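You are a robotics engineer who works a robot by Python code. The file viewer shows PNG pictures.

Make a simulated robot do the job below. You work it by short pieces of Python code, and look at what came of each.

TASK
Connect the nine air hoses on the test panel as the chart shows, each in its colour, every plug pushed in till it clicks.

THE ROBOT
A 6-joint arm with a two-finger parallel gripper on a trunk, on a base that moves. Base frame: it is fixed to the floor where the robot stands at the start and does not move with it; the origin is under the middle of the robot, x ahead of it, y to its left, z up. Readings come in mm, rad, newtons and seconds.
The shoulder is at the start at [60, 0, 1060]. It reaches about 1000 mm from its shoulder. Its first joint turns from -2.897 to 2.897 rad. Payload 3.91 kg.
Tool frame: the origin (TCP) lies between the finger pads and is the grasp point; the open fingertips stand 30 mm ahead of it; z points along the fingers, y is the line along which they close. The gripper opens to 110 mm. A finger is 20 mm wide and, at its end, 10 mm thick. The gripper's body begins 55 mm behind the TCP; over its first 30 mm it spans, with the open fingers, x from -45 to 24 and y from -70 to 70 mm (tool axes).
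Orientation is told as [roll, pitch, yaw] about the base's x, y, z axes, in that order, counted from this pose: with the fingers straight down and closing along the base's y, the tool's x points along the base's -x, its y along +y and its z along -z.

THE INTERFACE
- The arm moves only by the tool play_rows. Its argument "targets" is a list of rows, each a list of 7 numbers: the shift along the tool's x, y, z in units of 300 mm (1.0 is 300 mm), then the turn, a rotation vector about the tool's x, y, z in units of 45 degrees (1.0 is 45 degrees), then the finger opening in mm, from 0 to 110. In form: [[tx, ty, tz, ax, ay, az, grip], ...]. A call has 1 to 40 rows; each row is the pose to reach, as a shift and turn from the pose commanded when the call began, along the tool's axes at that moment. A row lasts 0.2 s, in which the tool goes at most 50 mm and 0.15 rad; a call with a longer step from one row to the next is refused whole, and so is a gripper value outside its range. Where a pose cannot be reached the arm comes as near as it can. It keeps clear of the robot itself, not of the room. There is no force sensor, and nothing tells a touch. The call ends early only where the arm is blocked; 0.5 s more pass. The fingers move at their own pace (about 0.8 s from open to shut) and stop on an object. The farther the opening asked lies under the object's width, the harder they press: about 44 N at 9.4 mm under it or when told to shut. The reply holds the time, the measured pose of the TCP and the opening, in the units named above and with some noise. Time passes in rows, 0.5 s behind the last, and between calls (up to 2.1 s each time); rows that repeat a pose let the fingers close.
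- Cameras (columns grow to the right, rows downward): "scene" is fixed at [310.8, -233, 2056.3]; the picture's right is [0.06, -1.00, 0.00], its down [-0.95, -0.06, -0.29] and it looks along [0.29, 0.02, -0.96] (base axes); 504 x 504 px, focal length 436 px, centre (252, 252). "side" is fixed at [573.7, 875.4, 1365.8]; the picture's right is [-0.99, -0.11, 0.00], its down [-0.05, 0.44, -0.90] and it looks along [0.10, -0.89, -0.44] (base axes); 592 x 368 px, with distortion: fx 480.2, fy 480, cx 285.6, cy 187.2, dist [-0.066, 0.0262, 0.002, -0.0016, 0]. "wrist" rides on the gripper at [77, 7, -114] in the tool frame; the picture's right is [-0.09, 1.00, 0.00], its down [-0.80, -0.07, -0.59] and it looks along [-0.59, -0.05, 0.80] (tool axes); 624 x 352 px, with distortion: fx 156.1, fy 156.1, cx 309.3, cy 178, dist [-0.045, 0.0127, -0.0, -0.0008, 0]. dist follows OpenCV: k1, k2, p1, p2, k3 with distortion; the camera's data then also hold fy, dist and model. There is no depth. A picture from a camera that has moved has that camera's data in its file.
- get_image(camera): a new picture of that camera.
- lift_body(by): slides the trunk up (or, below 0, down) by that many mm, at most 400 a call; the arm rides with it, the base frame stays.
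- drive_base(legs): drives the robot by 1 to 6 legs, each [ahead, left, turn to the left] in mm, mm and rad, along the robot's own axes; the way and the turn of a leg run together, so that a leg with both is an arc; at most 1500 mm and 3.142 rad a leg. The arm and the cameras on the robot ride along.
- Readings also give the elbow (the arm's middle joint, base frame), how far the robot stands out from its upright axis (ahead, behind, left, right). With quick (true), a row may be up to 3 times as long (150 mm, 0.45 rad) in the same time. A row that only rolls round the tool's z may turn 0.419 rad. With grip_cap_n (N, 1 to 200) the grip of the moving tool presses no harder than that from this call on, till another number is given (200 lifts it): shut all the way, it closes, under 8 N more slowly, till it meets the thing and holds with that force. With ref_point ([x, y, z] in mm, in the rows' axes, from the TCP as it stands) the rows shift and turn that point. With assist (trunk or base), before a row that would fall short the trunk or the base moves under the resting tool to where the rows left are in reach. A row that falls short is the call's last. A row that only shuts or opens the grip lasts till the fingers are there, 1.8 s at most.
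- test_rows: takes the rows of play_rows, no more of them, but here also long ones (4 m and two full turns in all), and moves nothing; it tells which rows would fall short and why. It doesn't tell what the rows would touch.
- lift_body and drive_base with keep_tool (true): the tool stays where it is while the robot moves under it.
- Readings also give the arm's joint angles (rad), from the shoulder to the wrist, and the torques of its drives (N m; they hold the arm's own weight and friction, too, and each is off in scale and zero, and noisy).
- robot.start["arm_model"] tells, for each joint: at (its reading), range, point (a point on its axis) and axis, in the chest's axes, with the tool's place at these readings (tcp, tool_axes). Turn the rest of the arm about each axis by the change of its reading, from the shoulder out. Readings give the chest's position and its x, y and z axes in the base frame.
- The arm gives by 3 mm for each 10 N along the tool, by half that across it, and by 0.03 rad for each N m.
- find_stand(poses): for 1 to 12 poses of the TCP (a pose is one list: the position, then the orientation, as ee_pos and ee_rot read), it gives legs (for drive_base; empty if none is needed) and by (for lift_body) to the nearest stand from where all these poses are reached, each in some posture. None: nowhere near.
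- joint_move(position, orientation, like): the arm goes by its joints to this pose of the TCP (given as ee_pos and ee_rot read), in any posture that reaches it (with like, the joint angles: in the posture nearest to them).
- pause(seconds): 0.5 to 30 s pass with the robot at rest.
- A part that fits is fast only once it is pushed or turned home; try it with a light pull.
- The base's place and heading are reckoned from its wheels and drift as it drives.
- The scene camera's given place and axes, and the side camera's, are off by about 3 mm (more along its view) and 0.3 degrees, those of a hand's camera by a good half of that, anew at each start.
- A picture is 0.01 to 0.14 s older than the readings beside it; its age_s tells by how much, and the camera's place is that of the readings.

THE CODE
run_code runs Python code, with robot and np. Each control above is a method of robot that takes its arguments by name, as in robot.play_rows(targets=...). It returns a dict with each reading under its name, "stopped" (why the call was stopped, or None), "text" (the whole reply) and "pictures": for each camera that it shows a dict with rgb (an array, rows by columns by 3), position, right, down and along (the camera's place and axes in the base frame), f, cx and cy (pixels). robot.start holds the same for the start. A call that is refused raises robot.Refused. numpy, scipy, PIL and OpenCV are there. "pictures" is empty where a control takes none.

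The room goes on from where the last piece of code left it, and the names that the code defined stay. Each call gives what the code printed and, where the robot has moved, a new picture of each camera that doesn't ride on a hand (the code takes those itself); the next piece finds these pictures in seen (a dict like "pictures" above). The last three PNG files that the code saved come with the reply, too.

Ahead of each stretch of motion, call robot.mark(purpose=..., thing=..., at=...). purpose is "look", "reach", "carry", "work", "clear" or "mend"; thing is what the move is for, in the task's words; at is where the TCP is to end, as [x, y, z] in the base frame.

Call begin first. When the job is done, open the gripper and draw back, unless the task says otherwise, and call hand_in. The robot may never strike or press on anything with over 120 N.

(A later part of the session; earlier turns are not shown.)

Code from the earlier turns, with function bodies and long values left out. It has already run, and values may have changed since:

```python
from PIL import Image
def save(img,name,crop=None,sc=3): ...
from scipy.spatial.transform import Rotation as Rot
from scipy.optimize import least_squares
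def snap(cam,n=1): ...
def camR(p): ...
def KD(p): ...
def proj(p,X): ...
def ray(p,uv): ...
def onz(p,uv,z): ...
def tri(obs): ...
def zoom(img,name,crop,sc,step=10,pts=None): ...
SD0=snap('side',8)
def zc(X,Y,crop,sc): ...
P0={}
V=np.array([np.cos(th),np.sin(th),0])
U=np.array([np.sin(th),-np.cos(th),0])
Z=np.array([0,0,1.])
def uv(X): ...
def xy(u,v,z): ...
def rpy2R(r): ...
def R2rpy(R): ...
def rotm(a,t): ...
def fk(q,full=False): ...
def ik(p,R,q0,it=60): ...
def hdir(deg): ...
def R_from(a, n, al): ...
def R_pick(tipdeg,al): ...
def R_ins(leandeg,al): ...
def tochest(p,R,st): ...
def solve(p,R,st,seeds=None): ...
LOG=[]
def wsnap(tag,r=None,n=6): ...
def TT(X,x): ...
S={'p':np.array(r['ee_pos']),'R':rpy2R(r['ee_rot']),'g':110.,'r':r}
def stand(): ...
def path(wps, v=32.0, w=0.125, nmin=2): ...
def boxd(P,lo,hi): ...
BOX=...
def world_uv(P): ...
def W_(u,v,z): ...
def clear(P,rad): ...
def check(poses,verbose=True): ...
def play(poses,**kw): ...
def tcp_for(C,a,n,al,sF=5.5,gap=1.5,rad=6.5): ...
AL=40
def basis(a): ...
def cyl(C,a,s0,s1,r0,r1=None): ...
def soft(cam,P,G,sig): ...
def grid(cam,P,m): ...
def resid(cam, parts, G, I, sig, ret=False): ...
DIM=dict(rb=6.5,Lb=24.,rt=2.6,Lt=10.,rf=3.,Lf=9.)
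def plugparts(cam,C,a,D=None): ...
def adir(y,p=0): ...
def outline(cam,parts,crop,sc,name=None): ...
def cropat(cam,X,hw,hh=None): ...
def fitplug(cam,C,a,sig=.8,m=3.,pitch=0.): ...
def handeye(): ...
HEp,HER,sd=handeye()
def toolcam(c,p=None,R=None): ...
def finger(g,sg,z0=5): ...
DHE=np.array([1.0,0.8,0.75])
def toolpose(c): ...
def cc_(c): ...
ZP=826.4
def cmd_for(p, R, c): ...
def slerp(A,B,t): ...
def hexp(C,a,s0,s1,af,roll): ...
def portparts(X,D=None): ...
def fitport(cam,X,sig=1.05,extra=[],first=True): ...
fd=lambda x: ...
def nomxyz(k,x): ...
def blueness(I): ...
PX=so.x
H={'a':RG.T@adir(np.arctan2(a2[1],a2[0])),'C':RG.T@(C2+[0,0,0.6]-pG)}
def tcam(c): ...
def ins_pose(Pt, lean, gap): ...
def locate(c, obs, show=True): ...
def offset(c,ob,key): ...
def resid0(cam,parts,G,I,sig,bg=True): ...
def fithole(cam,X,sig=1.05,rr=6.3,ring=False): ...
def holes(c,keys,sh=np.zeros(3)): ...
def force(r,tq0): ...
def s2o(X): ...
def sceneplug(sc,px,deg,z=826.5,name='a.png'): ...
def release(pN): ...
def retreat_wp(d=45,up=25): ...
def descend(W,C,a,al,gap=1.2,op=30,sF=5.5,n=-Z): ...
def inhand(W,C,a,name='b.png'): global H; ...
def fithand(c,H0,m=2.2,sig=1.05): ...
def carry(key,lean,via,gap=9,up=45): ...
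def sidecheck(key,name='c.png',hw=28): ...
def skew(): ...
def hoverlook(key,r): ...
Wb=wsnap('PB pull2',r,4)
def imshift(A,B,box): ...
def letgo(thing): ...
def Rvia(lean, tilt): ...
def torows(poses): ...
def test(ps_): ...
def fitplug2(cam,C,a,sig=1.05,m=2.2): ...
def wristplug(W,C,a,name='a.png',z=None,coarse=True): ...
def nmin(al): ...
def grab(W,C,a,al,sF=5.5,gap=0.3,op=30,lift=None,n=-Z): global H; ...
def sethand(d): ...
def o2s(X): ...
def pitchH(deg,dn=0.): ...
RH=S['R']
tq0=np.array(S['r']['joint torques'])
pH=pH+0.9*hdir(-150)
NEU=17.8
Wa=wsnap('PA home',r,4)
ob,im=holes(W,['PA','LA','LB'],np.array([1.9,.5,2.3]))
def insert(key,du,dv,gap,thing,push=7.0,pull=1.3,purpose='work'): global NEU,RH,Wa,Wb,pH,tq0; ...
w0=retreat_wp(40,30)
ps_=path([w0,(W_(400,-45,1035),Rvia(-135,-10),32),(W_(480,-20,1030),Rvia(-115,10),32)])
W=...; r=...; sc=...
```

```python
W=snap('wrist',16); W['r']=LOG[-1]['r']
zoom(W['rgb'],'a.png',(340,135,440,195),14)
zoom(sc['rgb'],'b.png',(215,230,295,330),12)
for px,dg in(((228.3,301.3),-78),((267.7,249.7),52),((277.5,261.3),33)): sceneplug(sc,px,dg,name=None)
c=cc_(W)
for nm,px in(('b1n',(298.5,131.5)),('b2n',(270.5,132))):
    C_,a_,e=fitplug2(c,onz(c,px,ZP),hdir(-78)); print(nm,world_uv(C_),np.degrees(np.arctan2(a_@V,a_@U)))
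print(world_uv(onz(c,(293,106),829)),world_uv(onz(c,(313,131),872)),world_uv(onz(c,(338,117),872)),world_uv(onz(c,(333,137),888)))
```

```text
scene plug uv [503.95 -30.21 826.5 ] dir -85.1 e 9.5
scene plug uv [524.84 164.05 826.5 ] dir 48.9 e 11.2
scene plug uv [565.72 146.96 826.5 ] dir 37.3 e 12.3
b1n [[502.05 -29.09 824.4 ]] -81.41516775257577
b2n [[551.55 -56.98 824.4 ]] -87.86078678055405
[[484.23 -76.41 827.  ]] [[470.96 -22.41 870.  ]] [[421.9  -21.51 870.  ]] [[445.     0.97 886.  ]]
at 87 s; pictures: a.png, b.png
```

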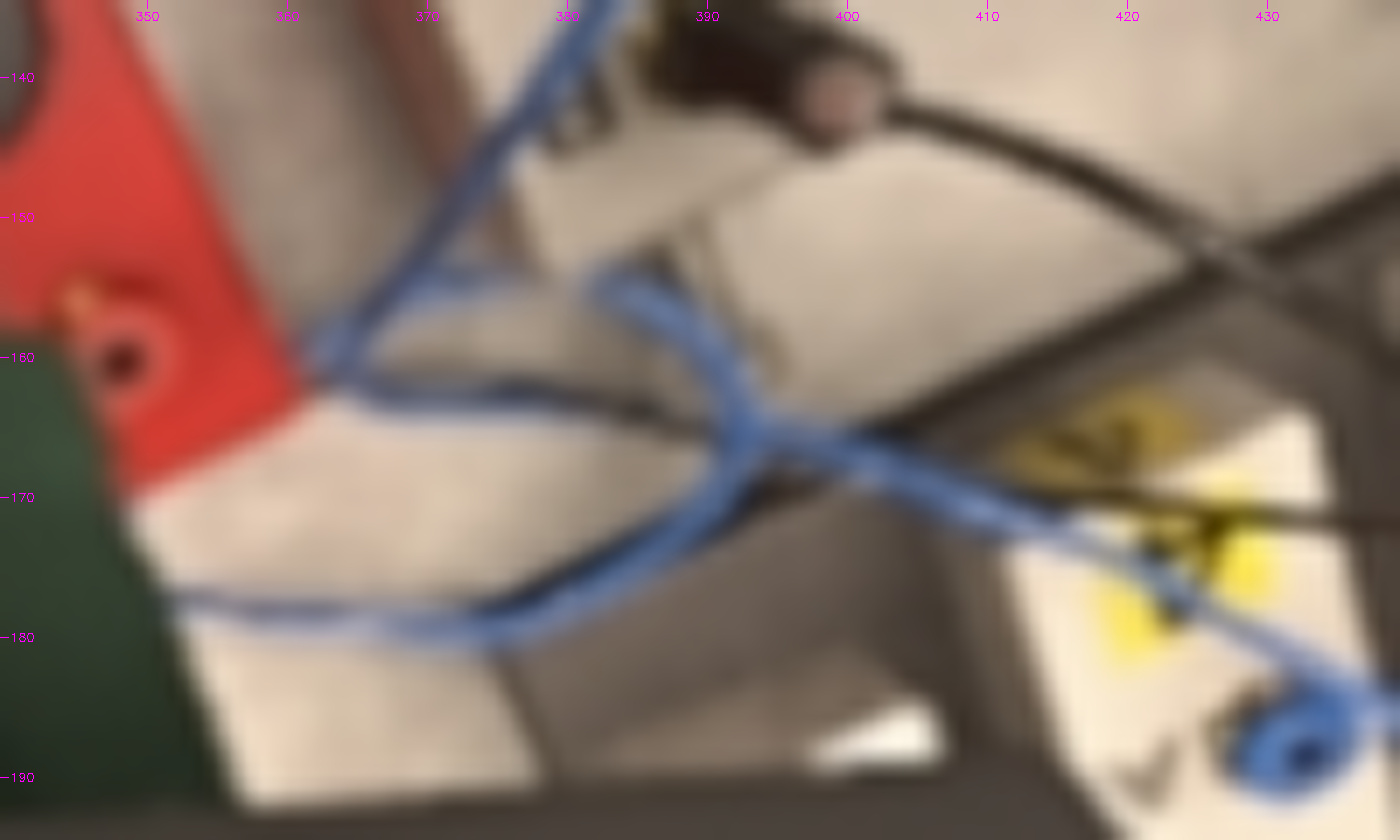

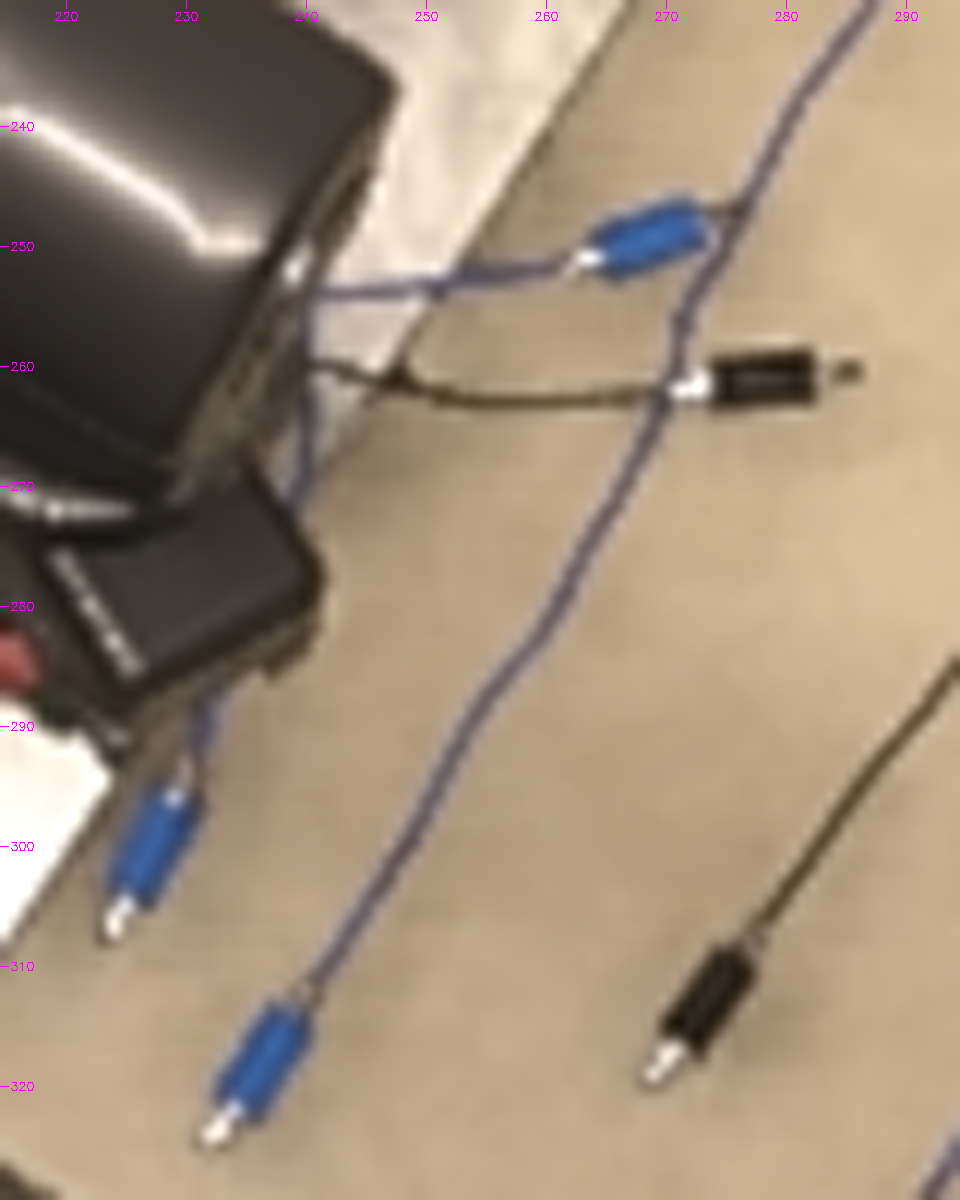

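```python
C1,a1,e=fitplug2(c,onz(c,(298.5,131.5),ZP),hdir(-82)); a1=hdir(-86)
Rg=R_from(a1,-Z,90); pg=C1+a1*24; pg[2]=819.5+1.0+30
ps_=path([(pg+Z*70,Rg,20),(pg+Z*28,Rg,14)]); check(ps_); check(ps_+[(pg,Rg,12)])
robot.mark(purpose='mend',thing='blue hose plug dragged against the panel edge',at=pg.round().tolist())
r=play(ps_); W=wsnap('b1n pre',r,8); c=cc_(W)
pt,Rt_=toolpose(W); print(pt-S['p'])
zoom(W['rgb'],'a.png',(260,90,360,195),10,pts=proj(c,[C1,C1+a1*23,W_(486,-77,829),W_(486,-30,829)]))
```

```text
rows 7 clear (42.9, 'hand', 'air', 6) jointmargin 0.61 maxdq 0.14 min|q5| 0.44 q [-0.07  0.66  2.05 -0.    0.44  0.01]
rows 8 clear (15.5, 'hand', 'air', 7) jointmargin 0.60 maxdq 0.14 min|q5| 0.35 q [-0.07  0.74  2.05 -0.    0.35  0.01]
t 89.9 stop None err [-1.01  0.35  1.3 ] mrad [ 5. -3. -1.] grip 14.0 chest z 1060.2
[-1.24  0.57 -2.02]
at 90 s; pictures: scene, side, a.png
```

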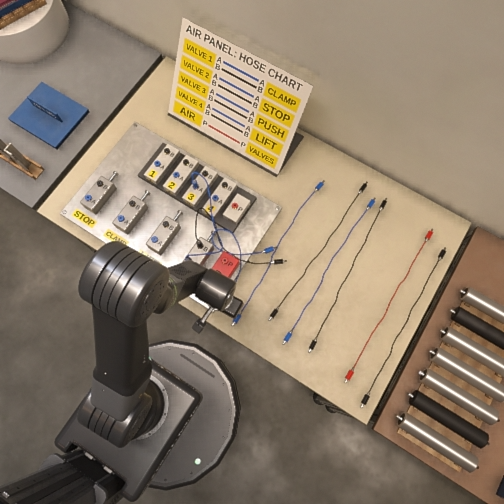

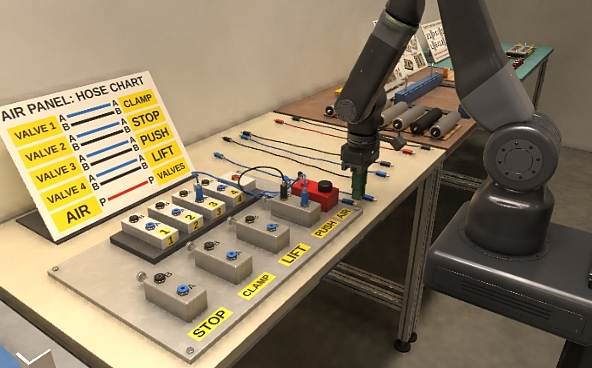

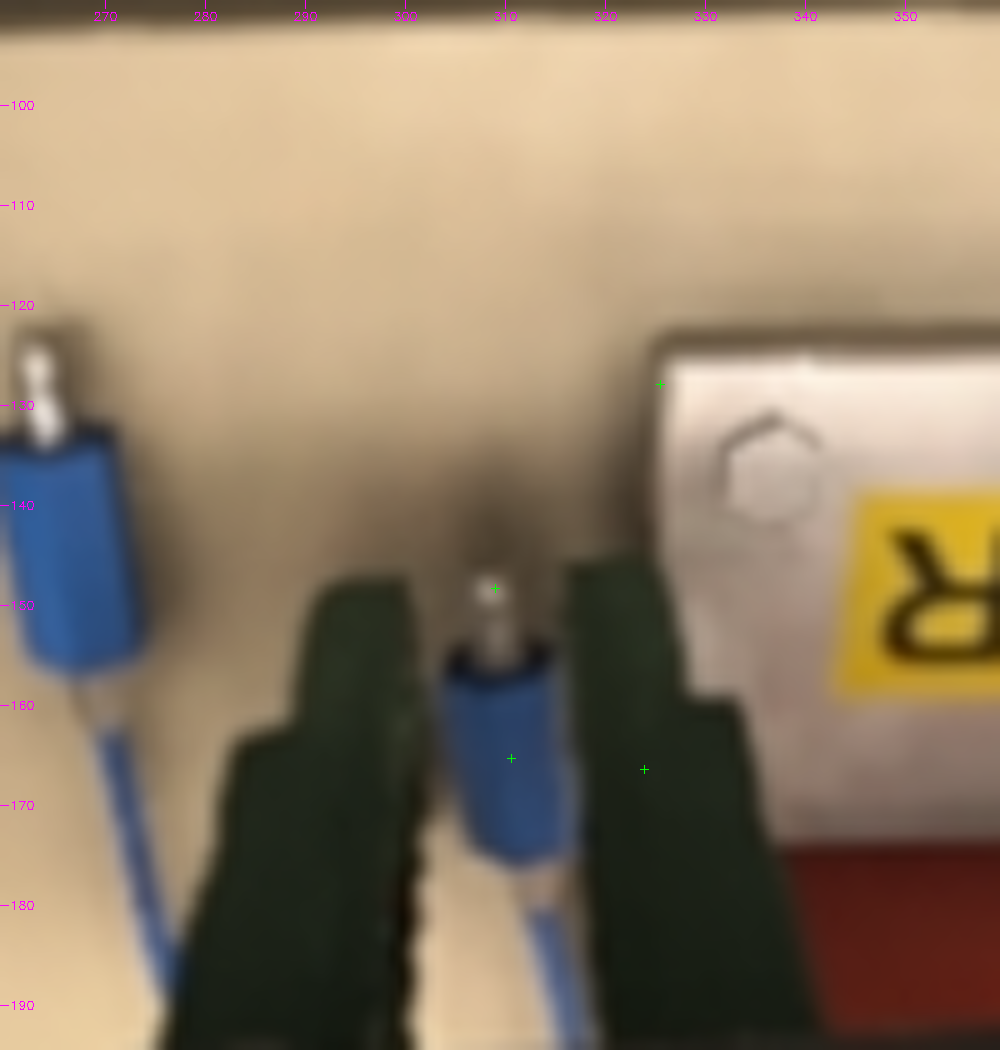

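```python
pg2=pg+a1*2.0+U*0.6+Z*0.5; tq0=np.array(S['r']['joint torques'])
r=play(path([(pg2+Z*12,Rg,13),(pg2,Rg,13)],v=18)); print(force(r,tq0))
assert r['ee_pos'][2]-S['p'][2]<4.5
r=play([(S['p'],S['R'],0.)]); W=wsnap('b1n tip',r,4); zoom(W['rgb'],'a.png',(270,110,350,195),10)
assert 3<r['gripper_width']<8
an=hdir(-72); Cn=W_(592,-25,826.4); Rn=R_from(an,-Z,90); pn=Cn+an*26; pn[2]=S['p'][2]+1.0
ps_=path([(S['p']+Z*30+U*6,S['R'],0),((S['p']+pn)/2+Z*45,slerp(S['R'],Rn,.5),0),(pn+Z*25,Rn,0),(pn,Rn,0)],v=28); check(ps_)
robot.mark(purpose='mend',thing='blue hose plug, to free bench',at=pn.round().tolist())
r=play(ps_); W=wsnap('b1n set',r,4); zoom(W['rgb'],'b.png',(230,90,390,195),7)
```

```text
t 91.0 stop None err [-0.41 -1.56  0.4 ] mrad [ 5. -3. -1.] grip 14.0 chest z 1060.2
1.30664277293514
t 91.7 stop None err [ 0.09 -1.06  1.9 ] mrad [ 6. -1. -1.] grip 4.6 chest z 1060.2
rows 7 clear (32.1, 'hand', 'air', 0) jointmargin 0.60 maxdq 0.14 min|q5| 0.40 q [ 0.21  0.76  1.97 -0.    0.41 -0.52]
t 93.4 stop None err [-0.98 -1.86 -1.4 ] mrad [1. 1. 3.] grip 4.6 chest z 1059.6
at 93 s; pictures: scene, side, a.png, b.png
```

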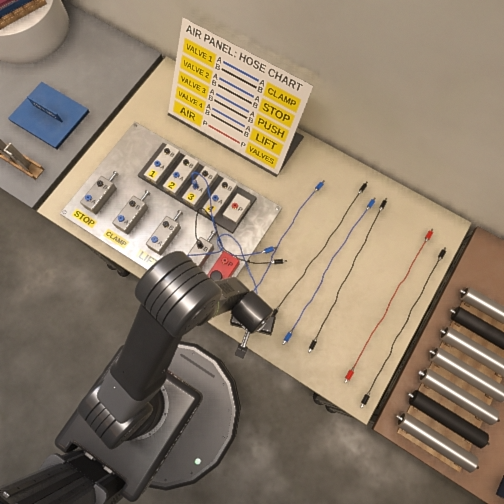

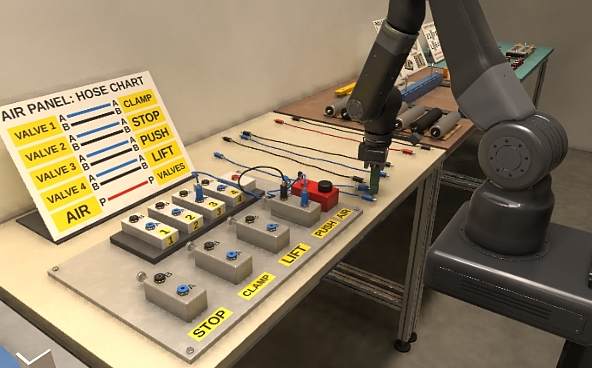

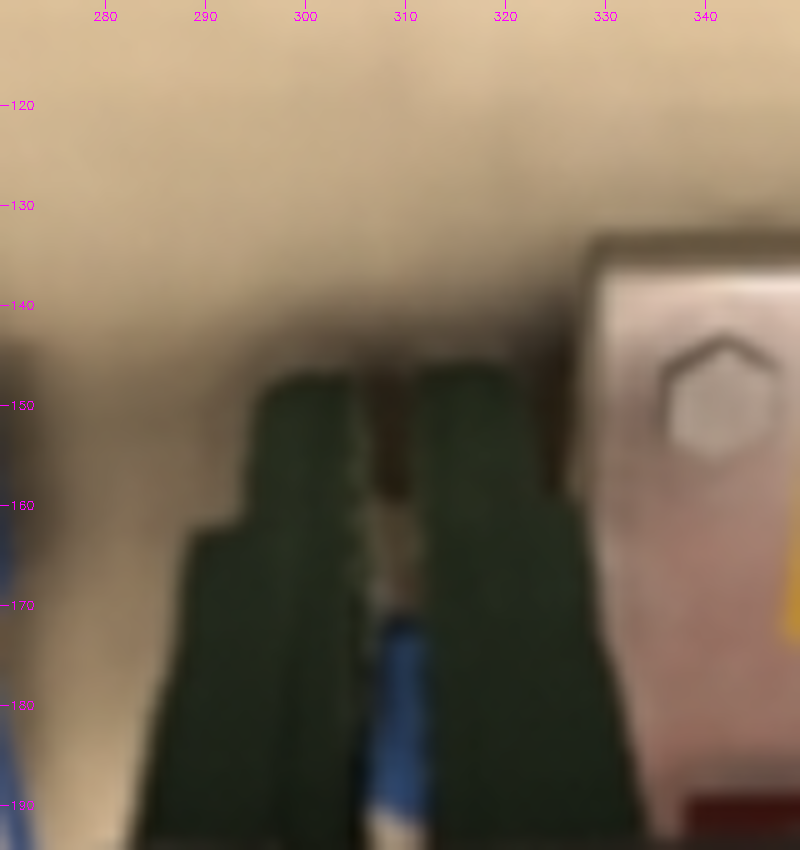

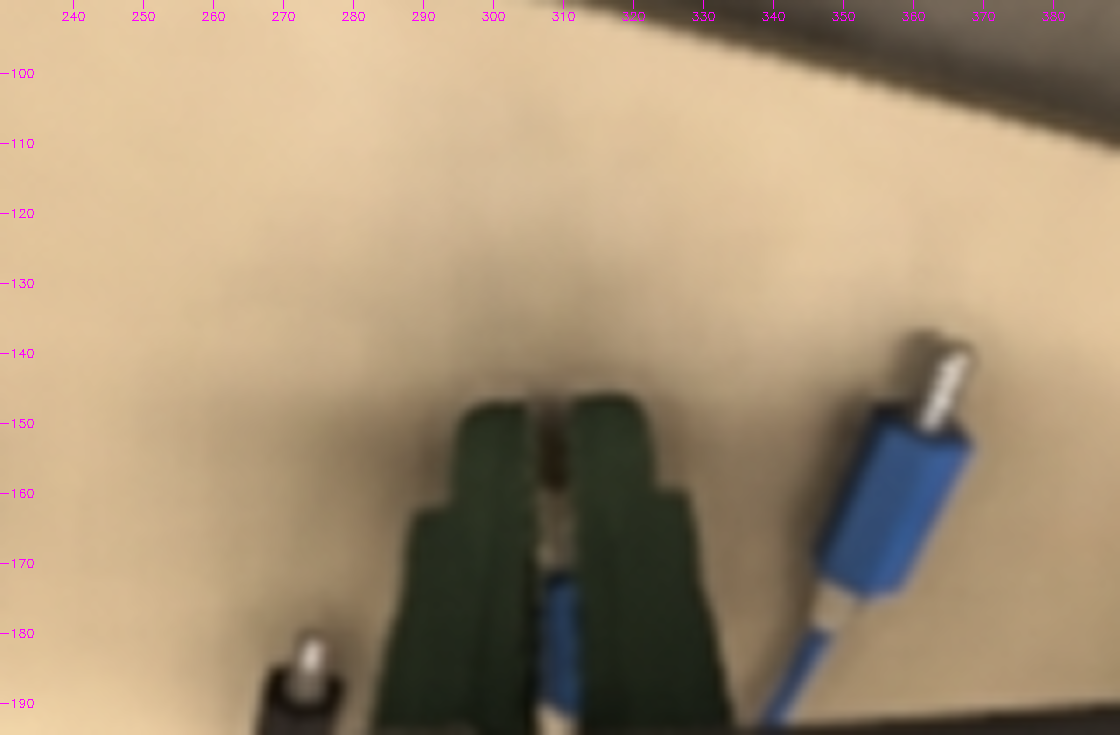

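```python
r=play([(S['p'],S['R'],30.)])
pg,Rg=tcp_for(Cn,an,-Z,AL,gap=0.3); pre=pg+Z*32-an*8
ps_=path([(S['p']+Z*25,slerp(S['R'],Rg,.1),30),(pre,Rg,30)]); check(ps_); check(ps_+[(pg,Rg,30)])
robot.mark(purpose='reach',thing='second blue hose, first plug',at=pg.round().tolist())
r=play(ps_); W=wsnap('b1n pre2',r); C2,a2=wristplug(W,Cn,an)
```

```text
t 94.2 stop None err [-0.48 -1.66 -1.  ] mrad [2. 3. 3.] grip 30.6 chest z 1059.6
rows 9 clear (25.6, 'hand', 'air', 8) jointmargin 0.51 maxdq 0.14 min|q5| 0.51 q [ 0.02  1.04  1.45 -0.25  1.5  -0.2 ]
rows 10 clear (17.0, 'hand', 'air', 9) jointmargin 0.51 maxdq 0.14 min|q5| 0.51 q [ 0.03  1.1   1.47 -0.26  1.43 -0.18]
t 96.4 stop None err [ 2.16 -0.36  0.06] mrad [4. 2. 1.] grip 30.6 chest z 1060.4
wrist plug [592.49 -27.72 824.4 ] moved [-2.62  0.87  0.  ] dir -56.5 (was -72.0) e 14.6
cam-cmd [0.33 1.1  0.9 ] ee-cmd [ 2.16 -0.36  0.06]
at 96 s; pictures: scene, side, a.png
```

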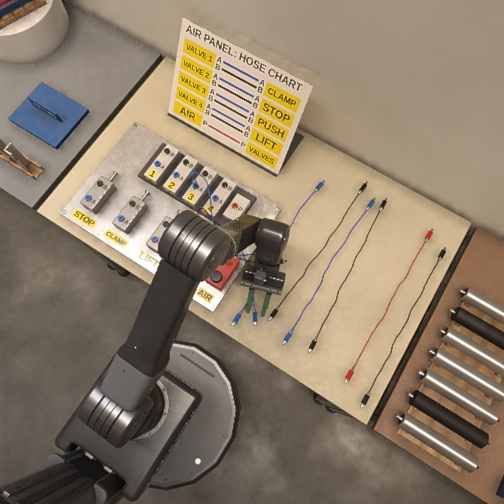

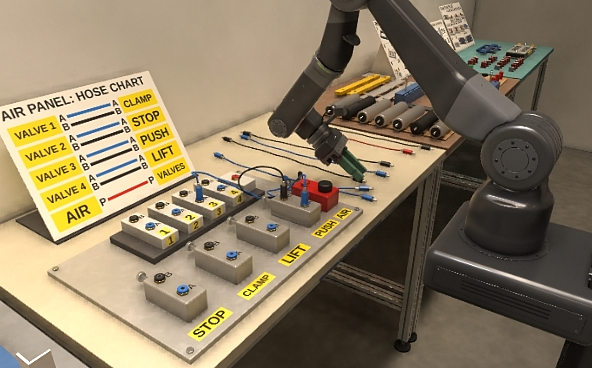

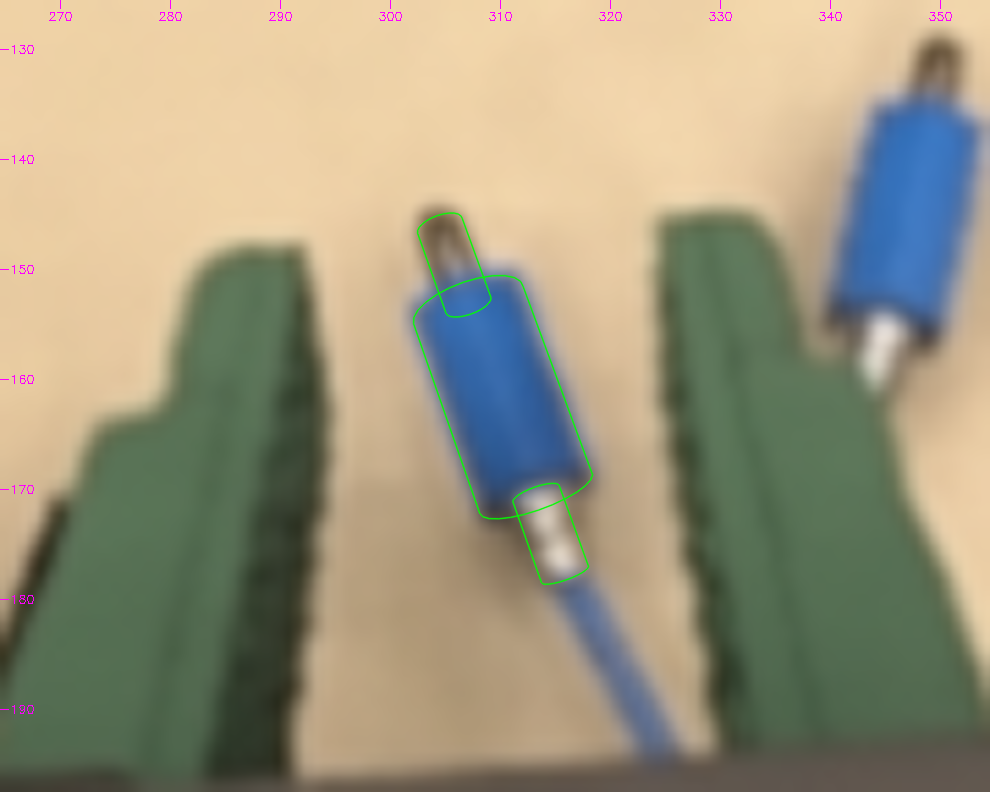

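```python
BOX['air']=([421,-24,0],[475,76,874]); BOX['knob']=([431,-13,0],[460,15,890]); BOX['airport']=([433,45,0],[453,65,881])
pg,Rg=tcp_for(C2,a2,-Z,AL,gap=0.3); w_,mm,q_=check([(pg,Rg,30)])
assert w_[0]>8
f1,f2=grab(W,C2,a2,AL,lift=Z*55-a2*12)
```

```text
rows 1 clear (17.7, 'hand', 'air', 0) jointmargin 0.70 maxdq 0.19 min|q5| 1.31 q [-0.05  1.08  1.58 -0.42  1.31 -0.25]
rows 5 clear (17.6, 'hand', 'air', 4) jointmargin 0.55 maxdq 0.06 min|q5| 1.30 q [-0.04  1.08  1.58 -0.42  1.3  -0.25]
t 97.7 stop None err [ 0.91 -1.63 -0.21] mrad [ 1. -1.  3.] grip 30.6 chest z 1060.4
t 98.7 stop None err [ 0.71 -0.43  0.89] mrad [ 2. -1.  1.] grip 13.9 chest z 1060.4
n raw 20.3 min 19.6 s 16.7 [0.84, -30.36, -0.08, -2.56, -0.7, 0.37, 0.05]
t 100.0 stop None err [-0.55  0.3   0.09] mrad [2. 0. 0.] grip 13.8 chest z 1060.4
tip fit closed (array([0.75, 1.06]), np.float64(10.534365485290428)) lifted (array([0.81, 0.98]), np.float64(12.220001582621643))
at 100 s; pictures: scene, side, a.png
```

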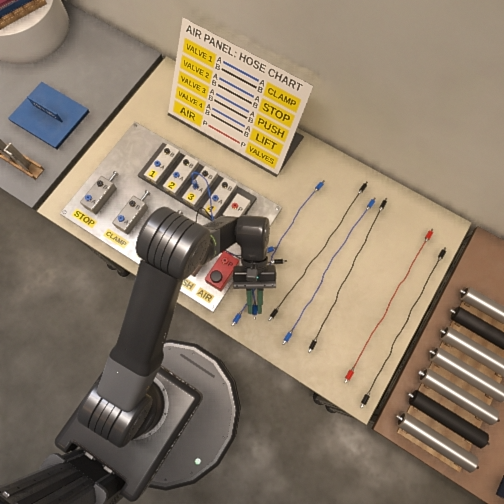

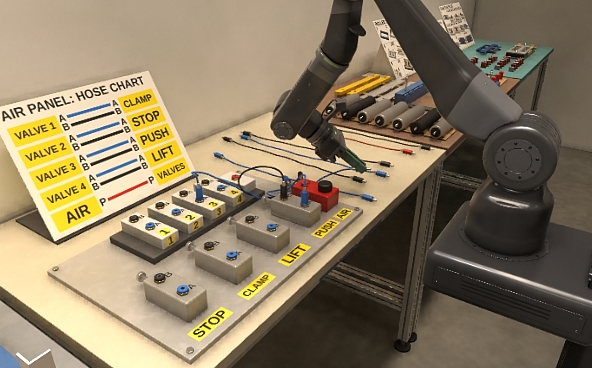

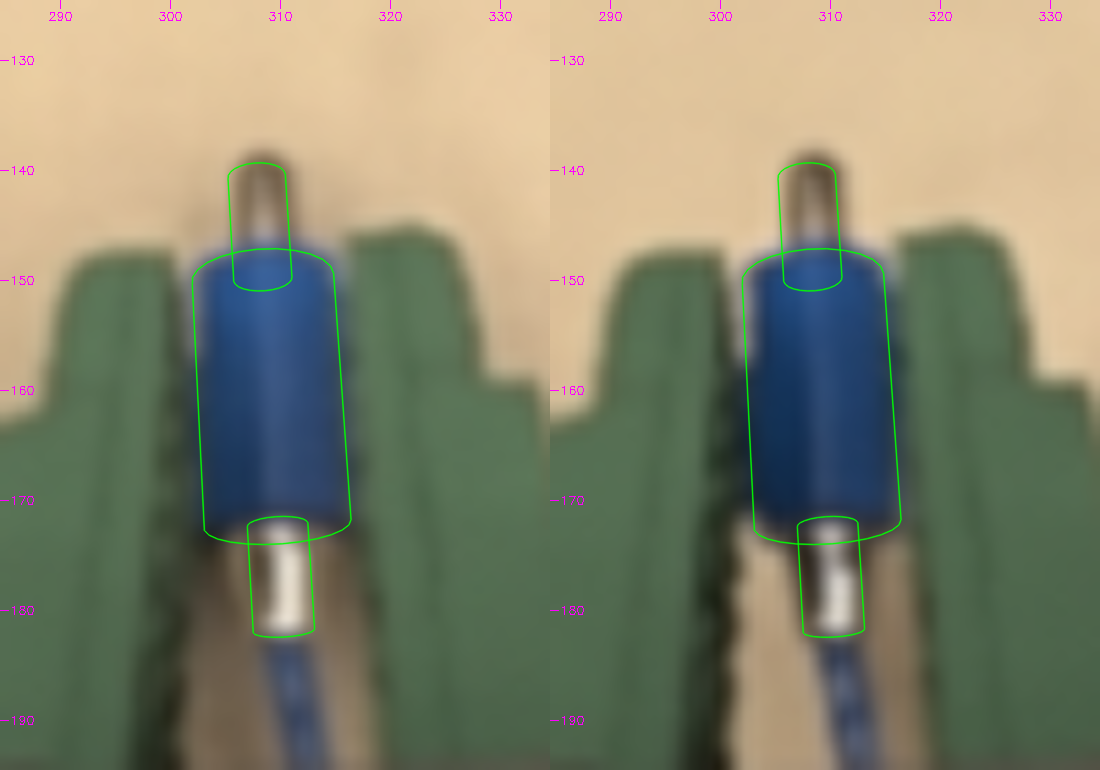

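```python
def sethand(d,c=None):
    c=c or LOG[-1]; tc=tcam(c); a=H['a']; h=DIM['Lb']/2; C=H['C']+a*d[1]
    yt=C[1]+a[1]*(h+8)+d[0]
    def parts(y): Q=C.copy(); Q[1]=y; return [cyl(Q,a,-h-14,-h-8,2.1)]
    G,I=grid(tc,cyl(C,a,-h-12.6,-h-11.6,0.1),0.7); uvc=proj(tc,C+a*(-h-12.1))[0]
    xs=np.arange(int(uvc[0])-4,int(uvc[0])+7); row=c['rgb'][int(round(uvc[1])):int(round(uvc[1]))+2,xs].astype(float).mean(0)
    dark=-(row[:,0]+row[:,1]); bgv=np.interp(xs,[xs[0],xs[-1]],[dark[0],dark[-1]]); w=np.clip(dark-bgv,0,None)
    isred=row[5,0]>1.6*row[5,1]
    if isred: dark=-row[:,1]; w=np.clip(dark-np.interp(xs,[xs[0],xs[-1]],[dark[0],dark[-1]]),0,None)
    w=np.clip(w-0.3*w.max(),0,None); xr=(w@xs)/w.sum(); yr=C[1]-a[1]*(h+12)+(xr-uvc[0])*0.92
    k=np.clip((yt-yr)/44.,-.06,.06); a=a.copy(); a[1]=k; H['a']=a/np.linalg.norm(a); C[1]=yt-k*(h+8); H['C']=C
    print('tip y %.2f rear y %.2f skew %.1f deg'%(yt,yr,np.degrees(k)),H)
sethand((f1+f2)/2)
ps_,pi_,t=carry('LA',-25,[(W_(520,50,1010),0.3),(W_(400,90,1065),0.7),(W_(290,20,1040),0.97)],gap=8,up=50)
```

```text
tip y 0.33 rear y -0.08 skew 0.5 deg {'a': array([0.64, 0.01, 0.77]), 'C': array([-4.12,  0.14, 26.62])}
rows 20 clear (54.9, 'hand', 'knob', 0) jointmargin 0.59 maxdq 0.20 min|q5| 0.50 q [-0.31  0.61  1.88  1.35  0.5  -2.01]
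every row is in reach
at 100 s; pictures: scene, side
```

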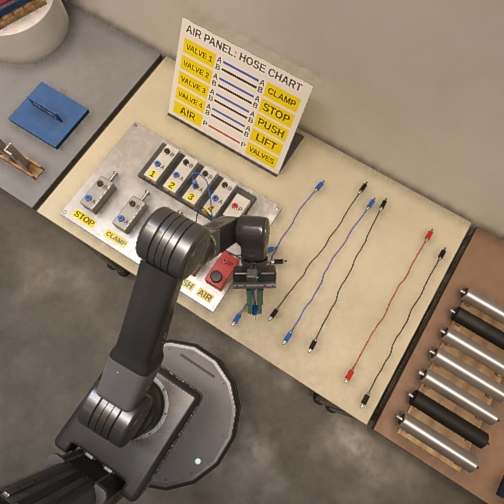

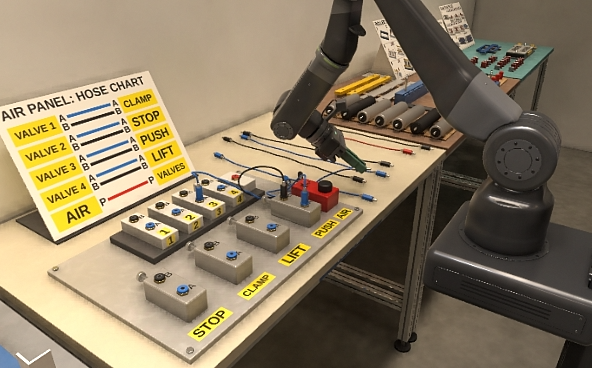

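```python
robot.mark(purpose='carry',thing='second blue hose, first plug to LIFT A',at=(pi_-Z*19).round().tolist())
r=play(ps_); W,sd=hoverlook('LA',r)
sc=snap('scene',6); zoom(sc['rgb'],'a.png',(130,140,330,340),6)
```

```text
t 104.4 stop None err [ 1.15 -0.09  0.32] mrad [-1.  8.  2.] grip 13.8 chest z 1060.1
at 104 s; pictures: scene, side, b.png, c.png, a.png
```

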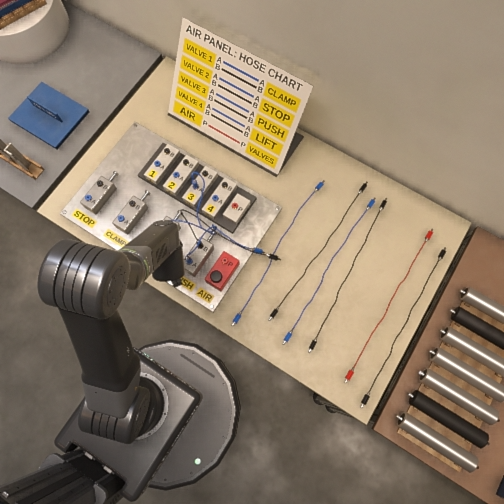

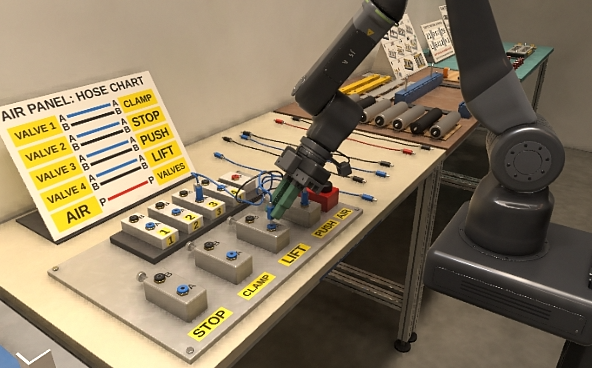

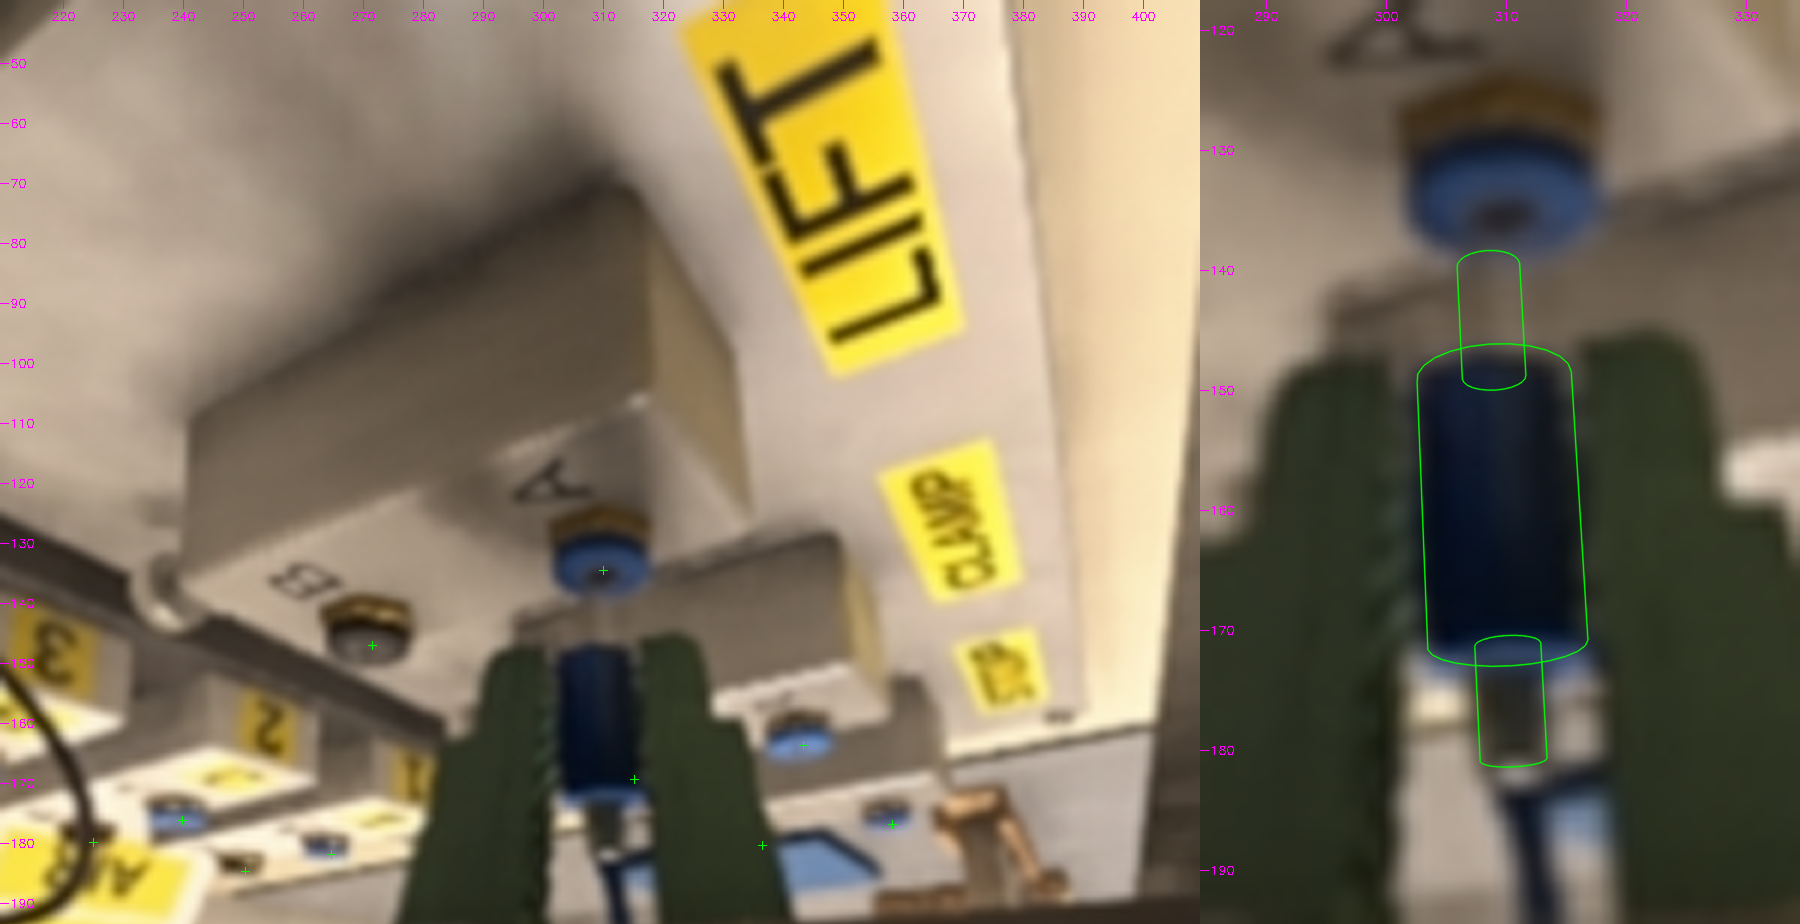

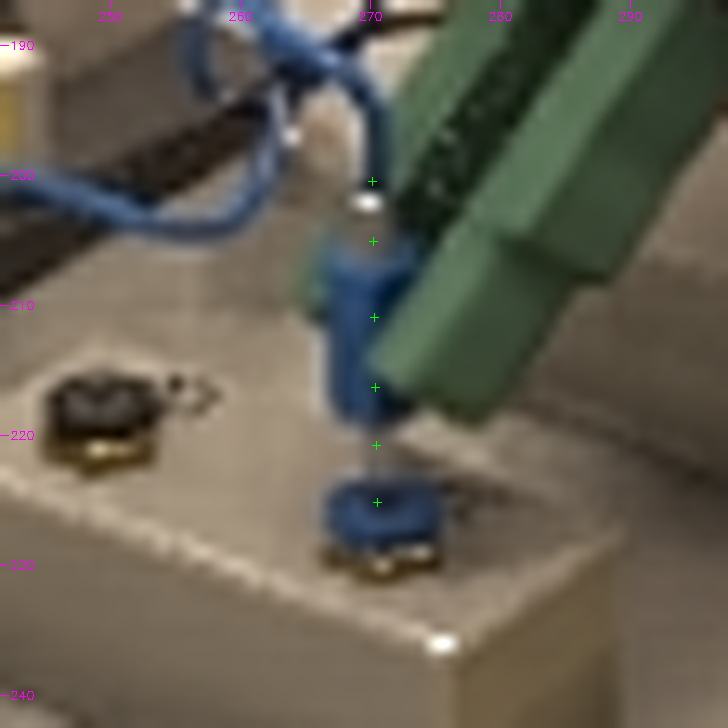

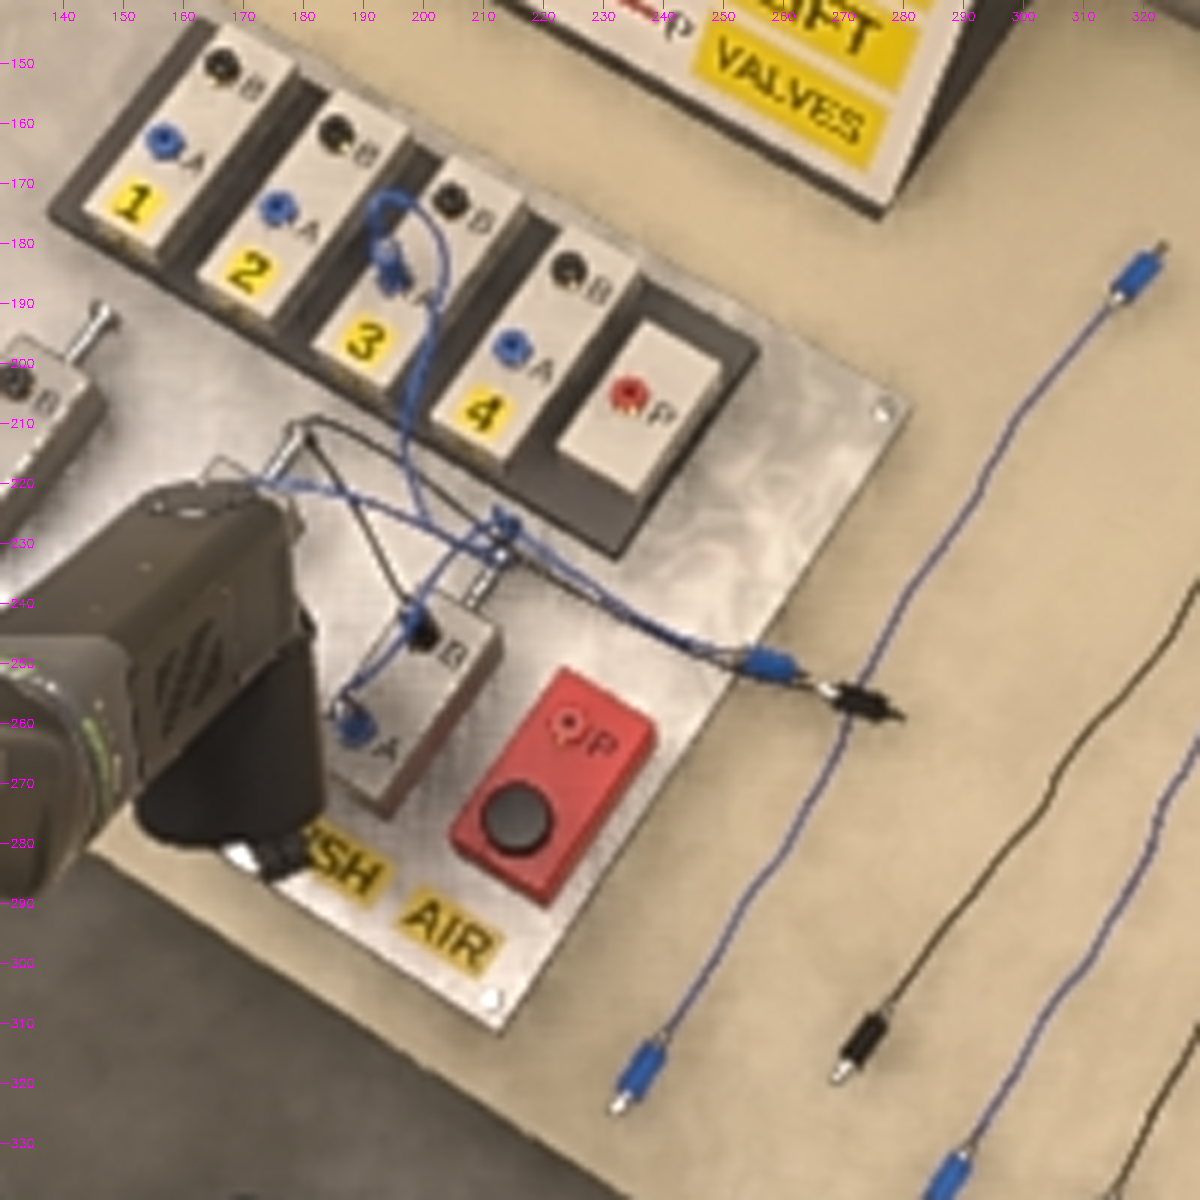

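```python
ob,im=holes(W,['LA','LB','CA'],np.array([-.5,-.8,1.5])); Image.fromarray(im).save('a.png'); d=offset(W,ob,'LA')
def sidedir(key):
    v=P0[key]-SD0['position']; v[2]=0; v/=np.linalg.norm(v); l=np.cross(v,Z); k=np.linalg.norm(proj(SD0,P0[key]+l)-proj(SD0,P0[key])); return l,k
l,k=sidedir('LA'); print(l@U,l@V,'px/mm',k,'wrist says px',(d@l)*k)
```

```text
shift [ -0.41  -4.5   -0.93 -33.68   2.18  -9.87] res [ 5.9 -0.1 -7.7  9.7 -3.3 -7.5]
port - tip: u -0.16 v -2.41 z -3.98 tilt [1.95 0.64]
0.6032228683170117 -0.797572674519004 px/mm 0.5084384690558749 wrist says px 0.9274680094196252
at 104 s; pictures: a.png
```

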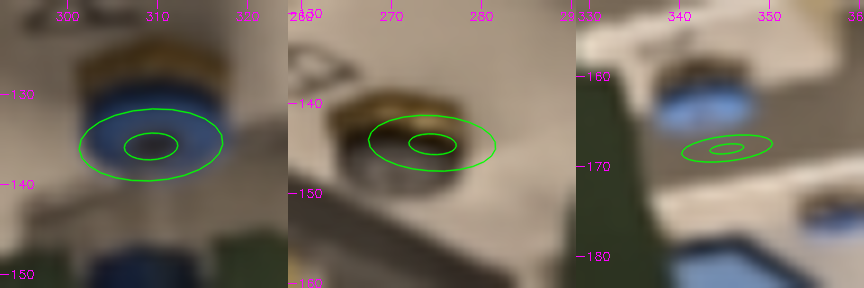

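```python
def offset2(c,ob,key,side=None,sig_side=0.2):
    # port minus tip from wrist bearings, the pose prior and (if given) the side camera's pixel offset port - plug
    c=cc_(c); tipT=H['C']+H['a']*(DIM['Lb']/2+DIM['Lt']); l,k=sidedir(key); n=np.array([-H['a'][2],0,H['a'][0]])
    ray_=tipT-(HEp+DHE); ray_/=np.linalg.norm(ray_)
    def camx(x):
        q=dict(c); R=Rot.from_rotvec(x[3:6]/1000).as_matrix()@camR(c); q.update(right=R[:,0],down=R[:,1],along=R[:,2]); return q
    def dd(x):
        q=camx(x); Rq=camR(q)@HER.T; return nomxyz(key,PX)+x[:3]-(q['position']+Rq@(tipT+ray_*x[6]-HEp-DHE))
    def g(x):
        e=[(proj(camx(x),nomxyz(kk,PX)+x[:3])[0]-np.array(u_))/sg for kk,(u_,sg) in ob.items()]+[(x[:3]-[-.3,-.5,1.6])/1.3,x[3:6]/3.5,[x[6]/0.9]]
        if side is not None: e.append([((dd(x)@l)*k-side)/sig_side])
        return np.concatenate(e)
    so=least_squares(g,np.zeros(7)); d=dd(so.x)
    print('x',so.x,'res',so.fun[:2*len(ob)].round(1),so.fun[-1].round(1)); print('port - tip: u %.2f v %.2f z %.2f'%(d@U,d@V,d[2]),' side px %.2f'%((d@l)*k)); return d
ob={'LA':((309.6,135.6),.2),'LB':((271.0,147.9),.4),'CA':((342.8,164.3),.5)}
d=offset2(W,ob,'LA'); d=offset2(W,ob,'LA',side=0.7)
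```

```text
x [ 0.15 -0.53  1.43  0.19 -0.55  1.02  0.  ] res [-0.  -0.2 -0.1  0.4  0.4  0.2] 0.0
port - tip: u -0.60 v -1.24 z -4.75  side px 0.32
x [-0.2  -0.74  1.66  0.27 -0.64  1.04  0.35] res [ 0.1 -0.3 -0.3  0.5  0.5  0.3] -0.2
port - tip: u 0.04 v -1.59 z -4.38  side px 0.66
at 104 s; pictures: none, as the robot has not moved
```

```python
insert('LA',-0.1,-1.5,4.5,'second blue hose plug into LIFT A',pull=1.8)
sc=snap('scene',8); sd=snap('side',8)
Image.fromarray(np.hstack([zoom(sc['rgb'],None,(225,225,295,285),12),zoom(sd['rgb'],None,(255,155,325,215),12)])).save('b.png')
```

```text
t 105.4 stop None err [1.02 0.4  0.62] mrad [ 3. -3.  2.] grip 13.8 chest z 1060.1
entering 6.6 N give 0.3
t 106.2 stop None err [ 1.02 -1.4   6.32] mrad [ 8. -9.  2.] grip 13.8 chest z 1061.8
push 21.5 N give 6.0 [0.63, -13.76, -0.05, -0.23, -0.85, -0.83, -0.06]
t 106.7 stop None err [ 1.42 -1.2  -1.28] mrad [1. 4. 0.] grip 13.8 chest z 1058.9
pull -5.2 N give -1.6 [0.11, -25.63, -0.1, -5.45, 0.32, 0.51, -0.11] port shift px (0.0, -0.38, 0.98)
at 107 s; pictures: scene, side, a.png, c.png, b.png
```

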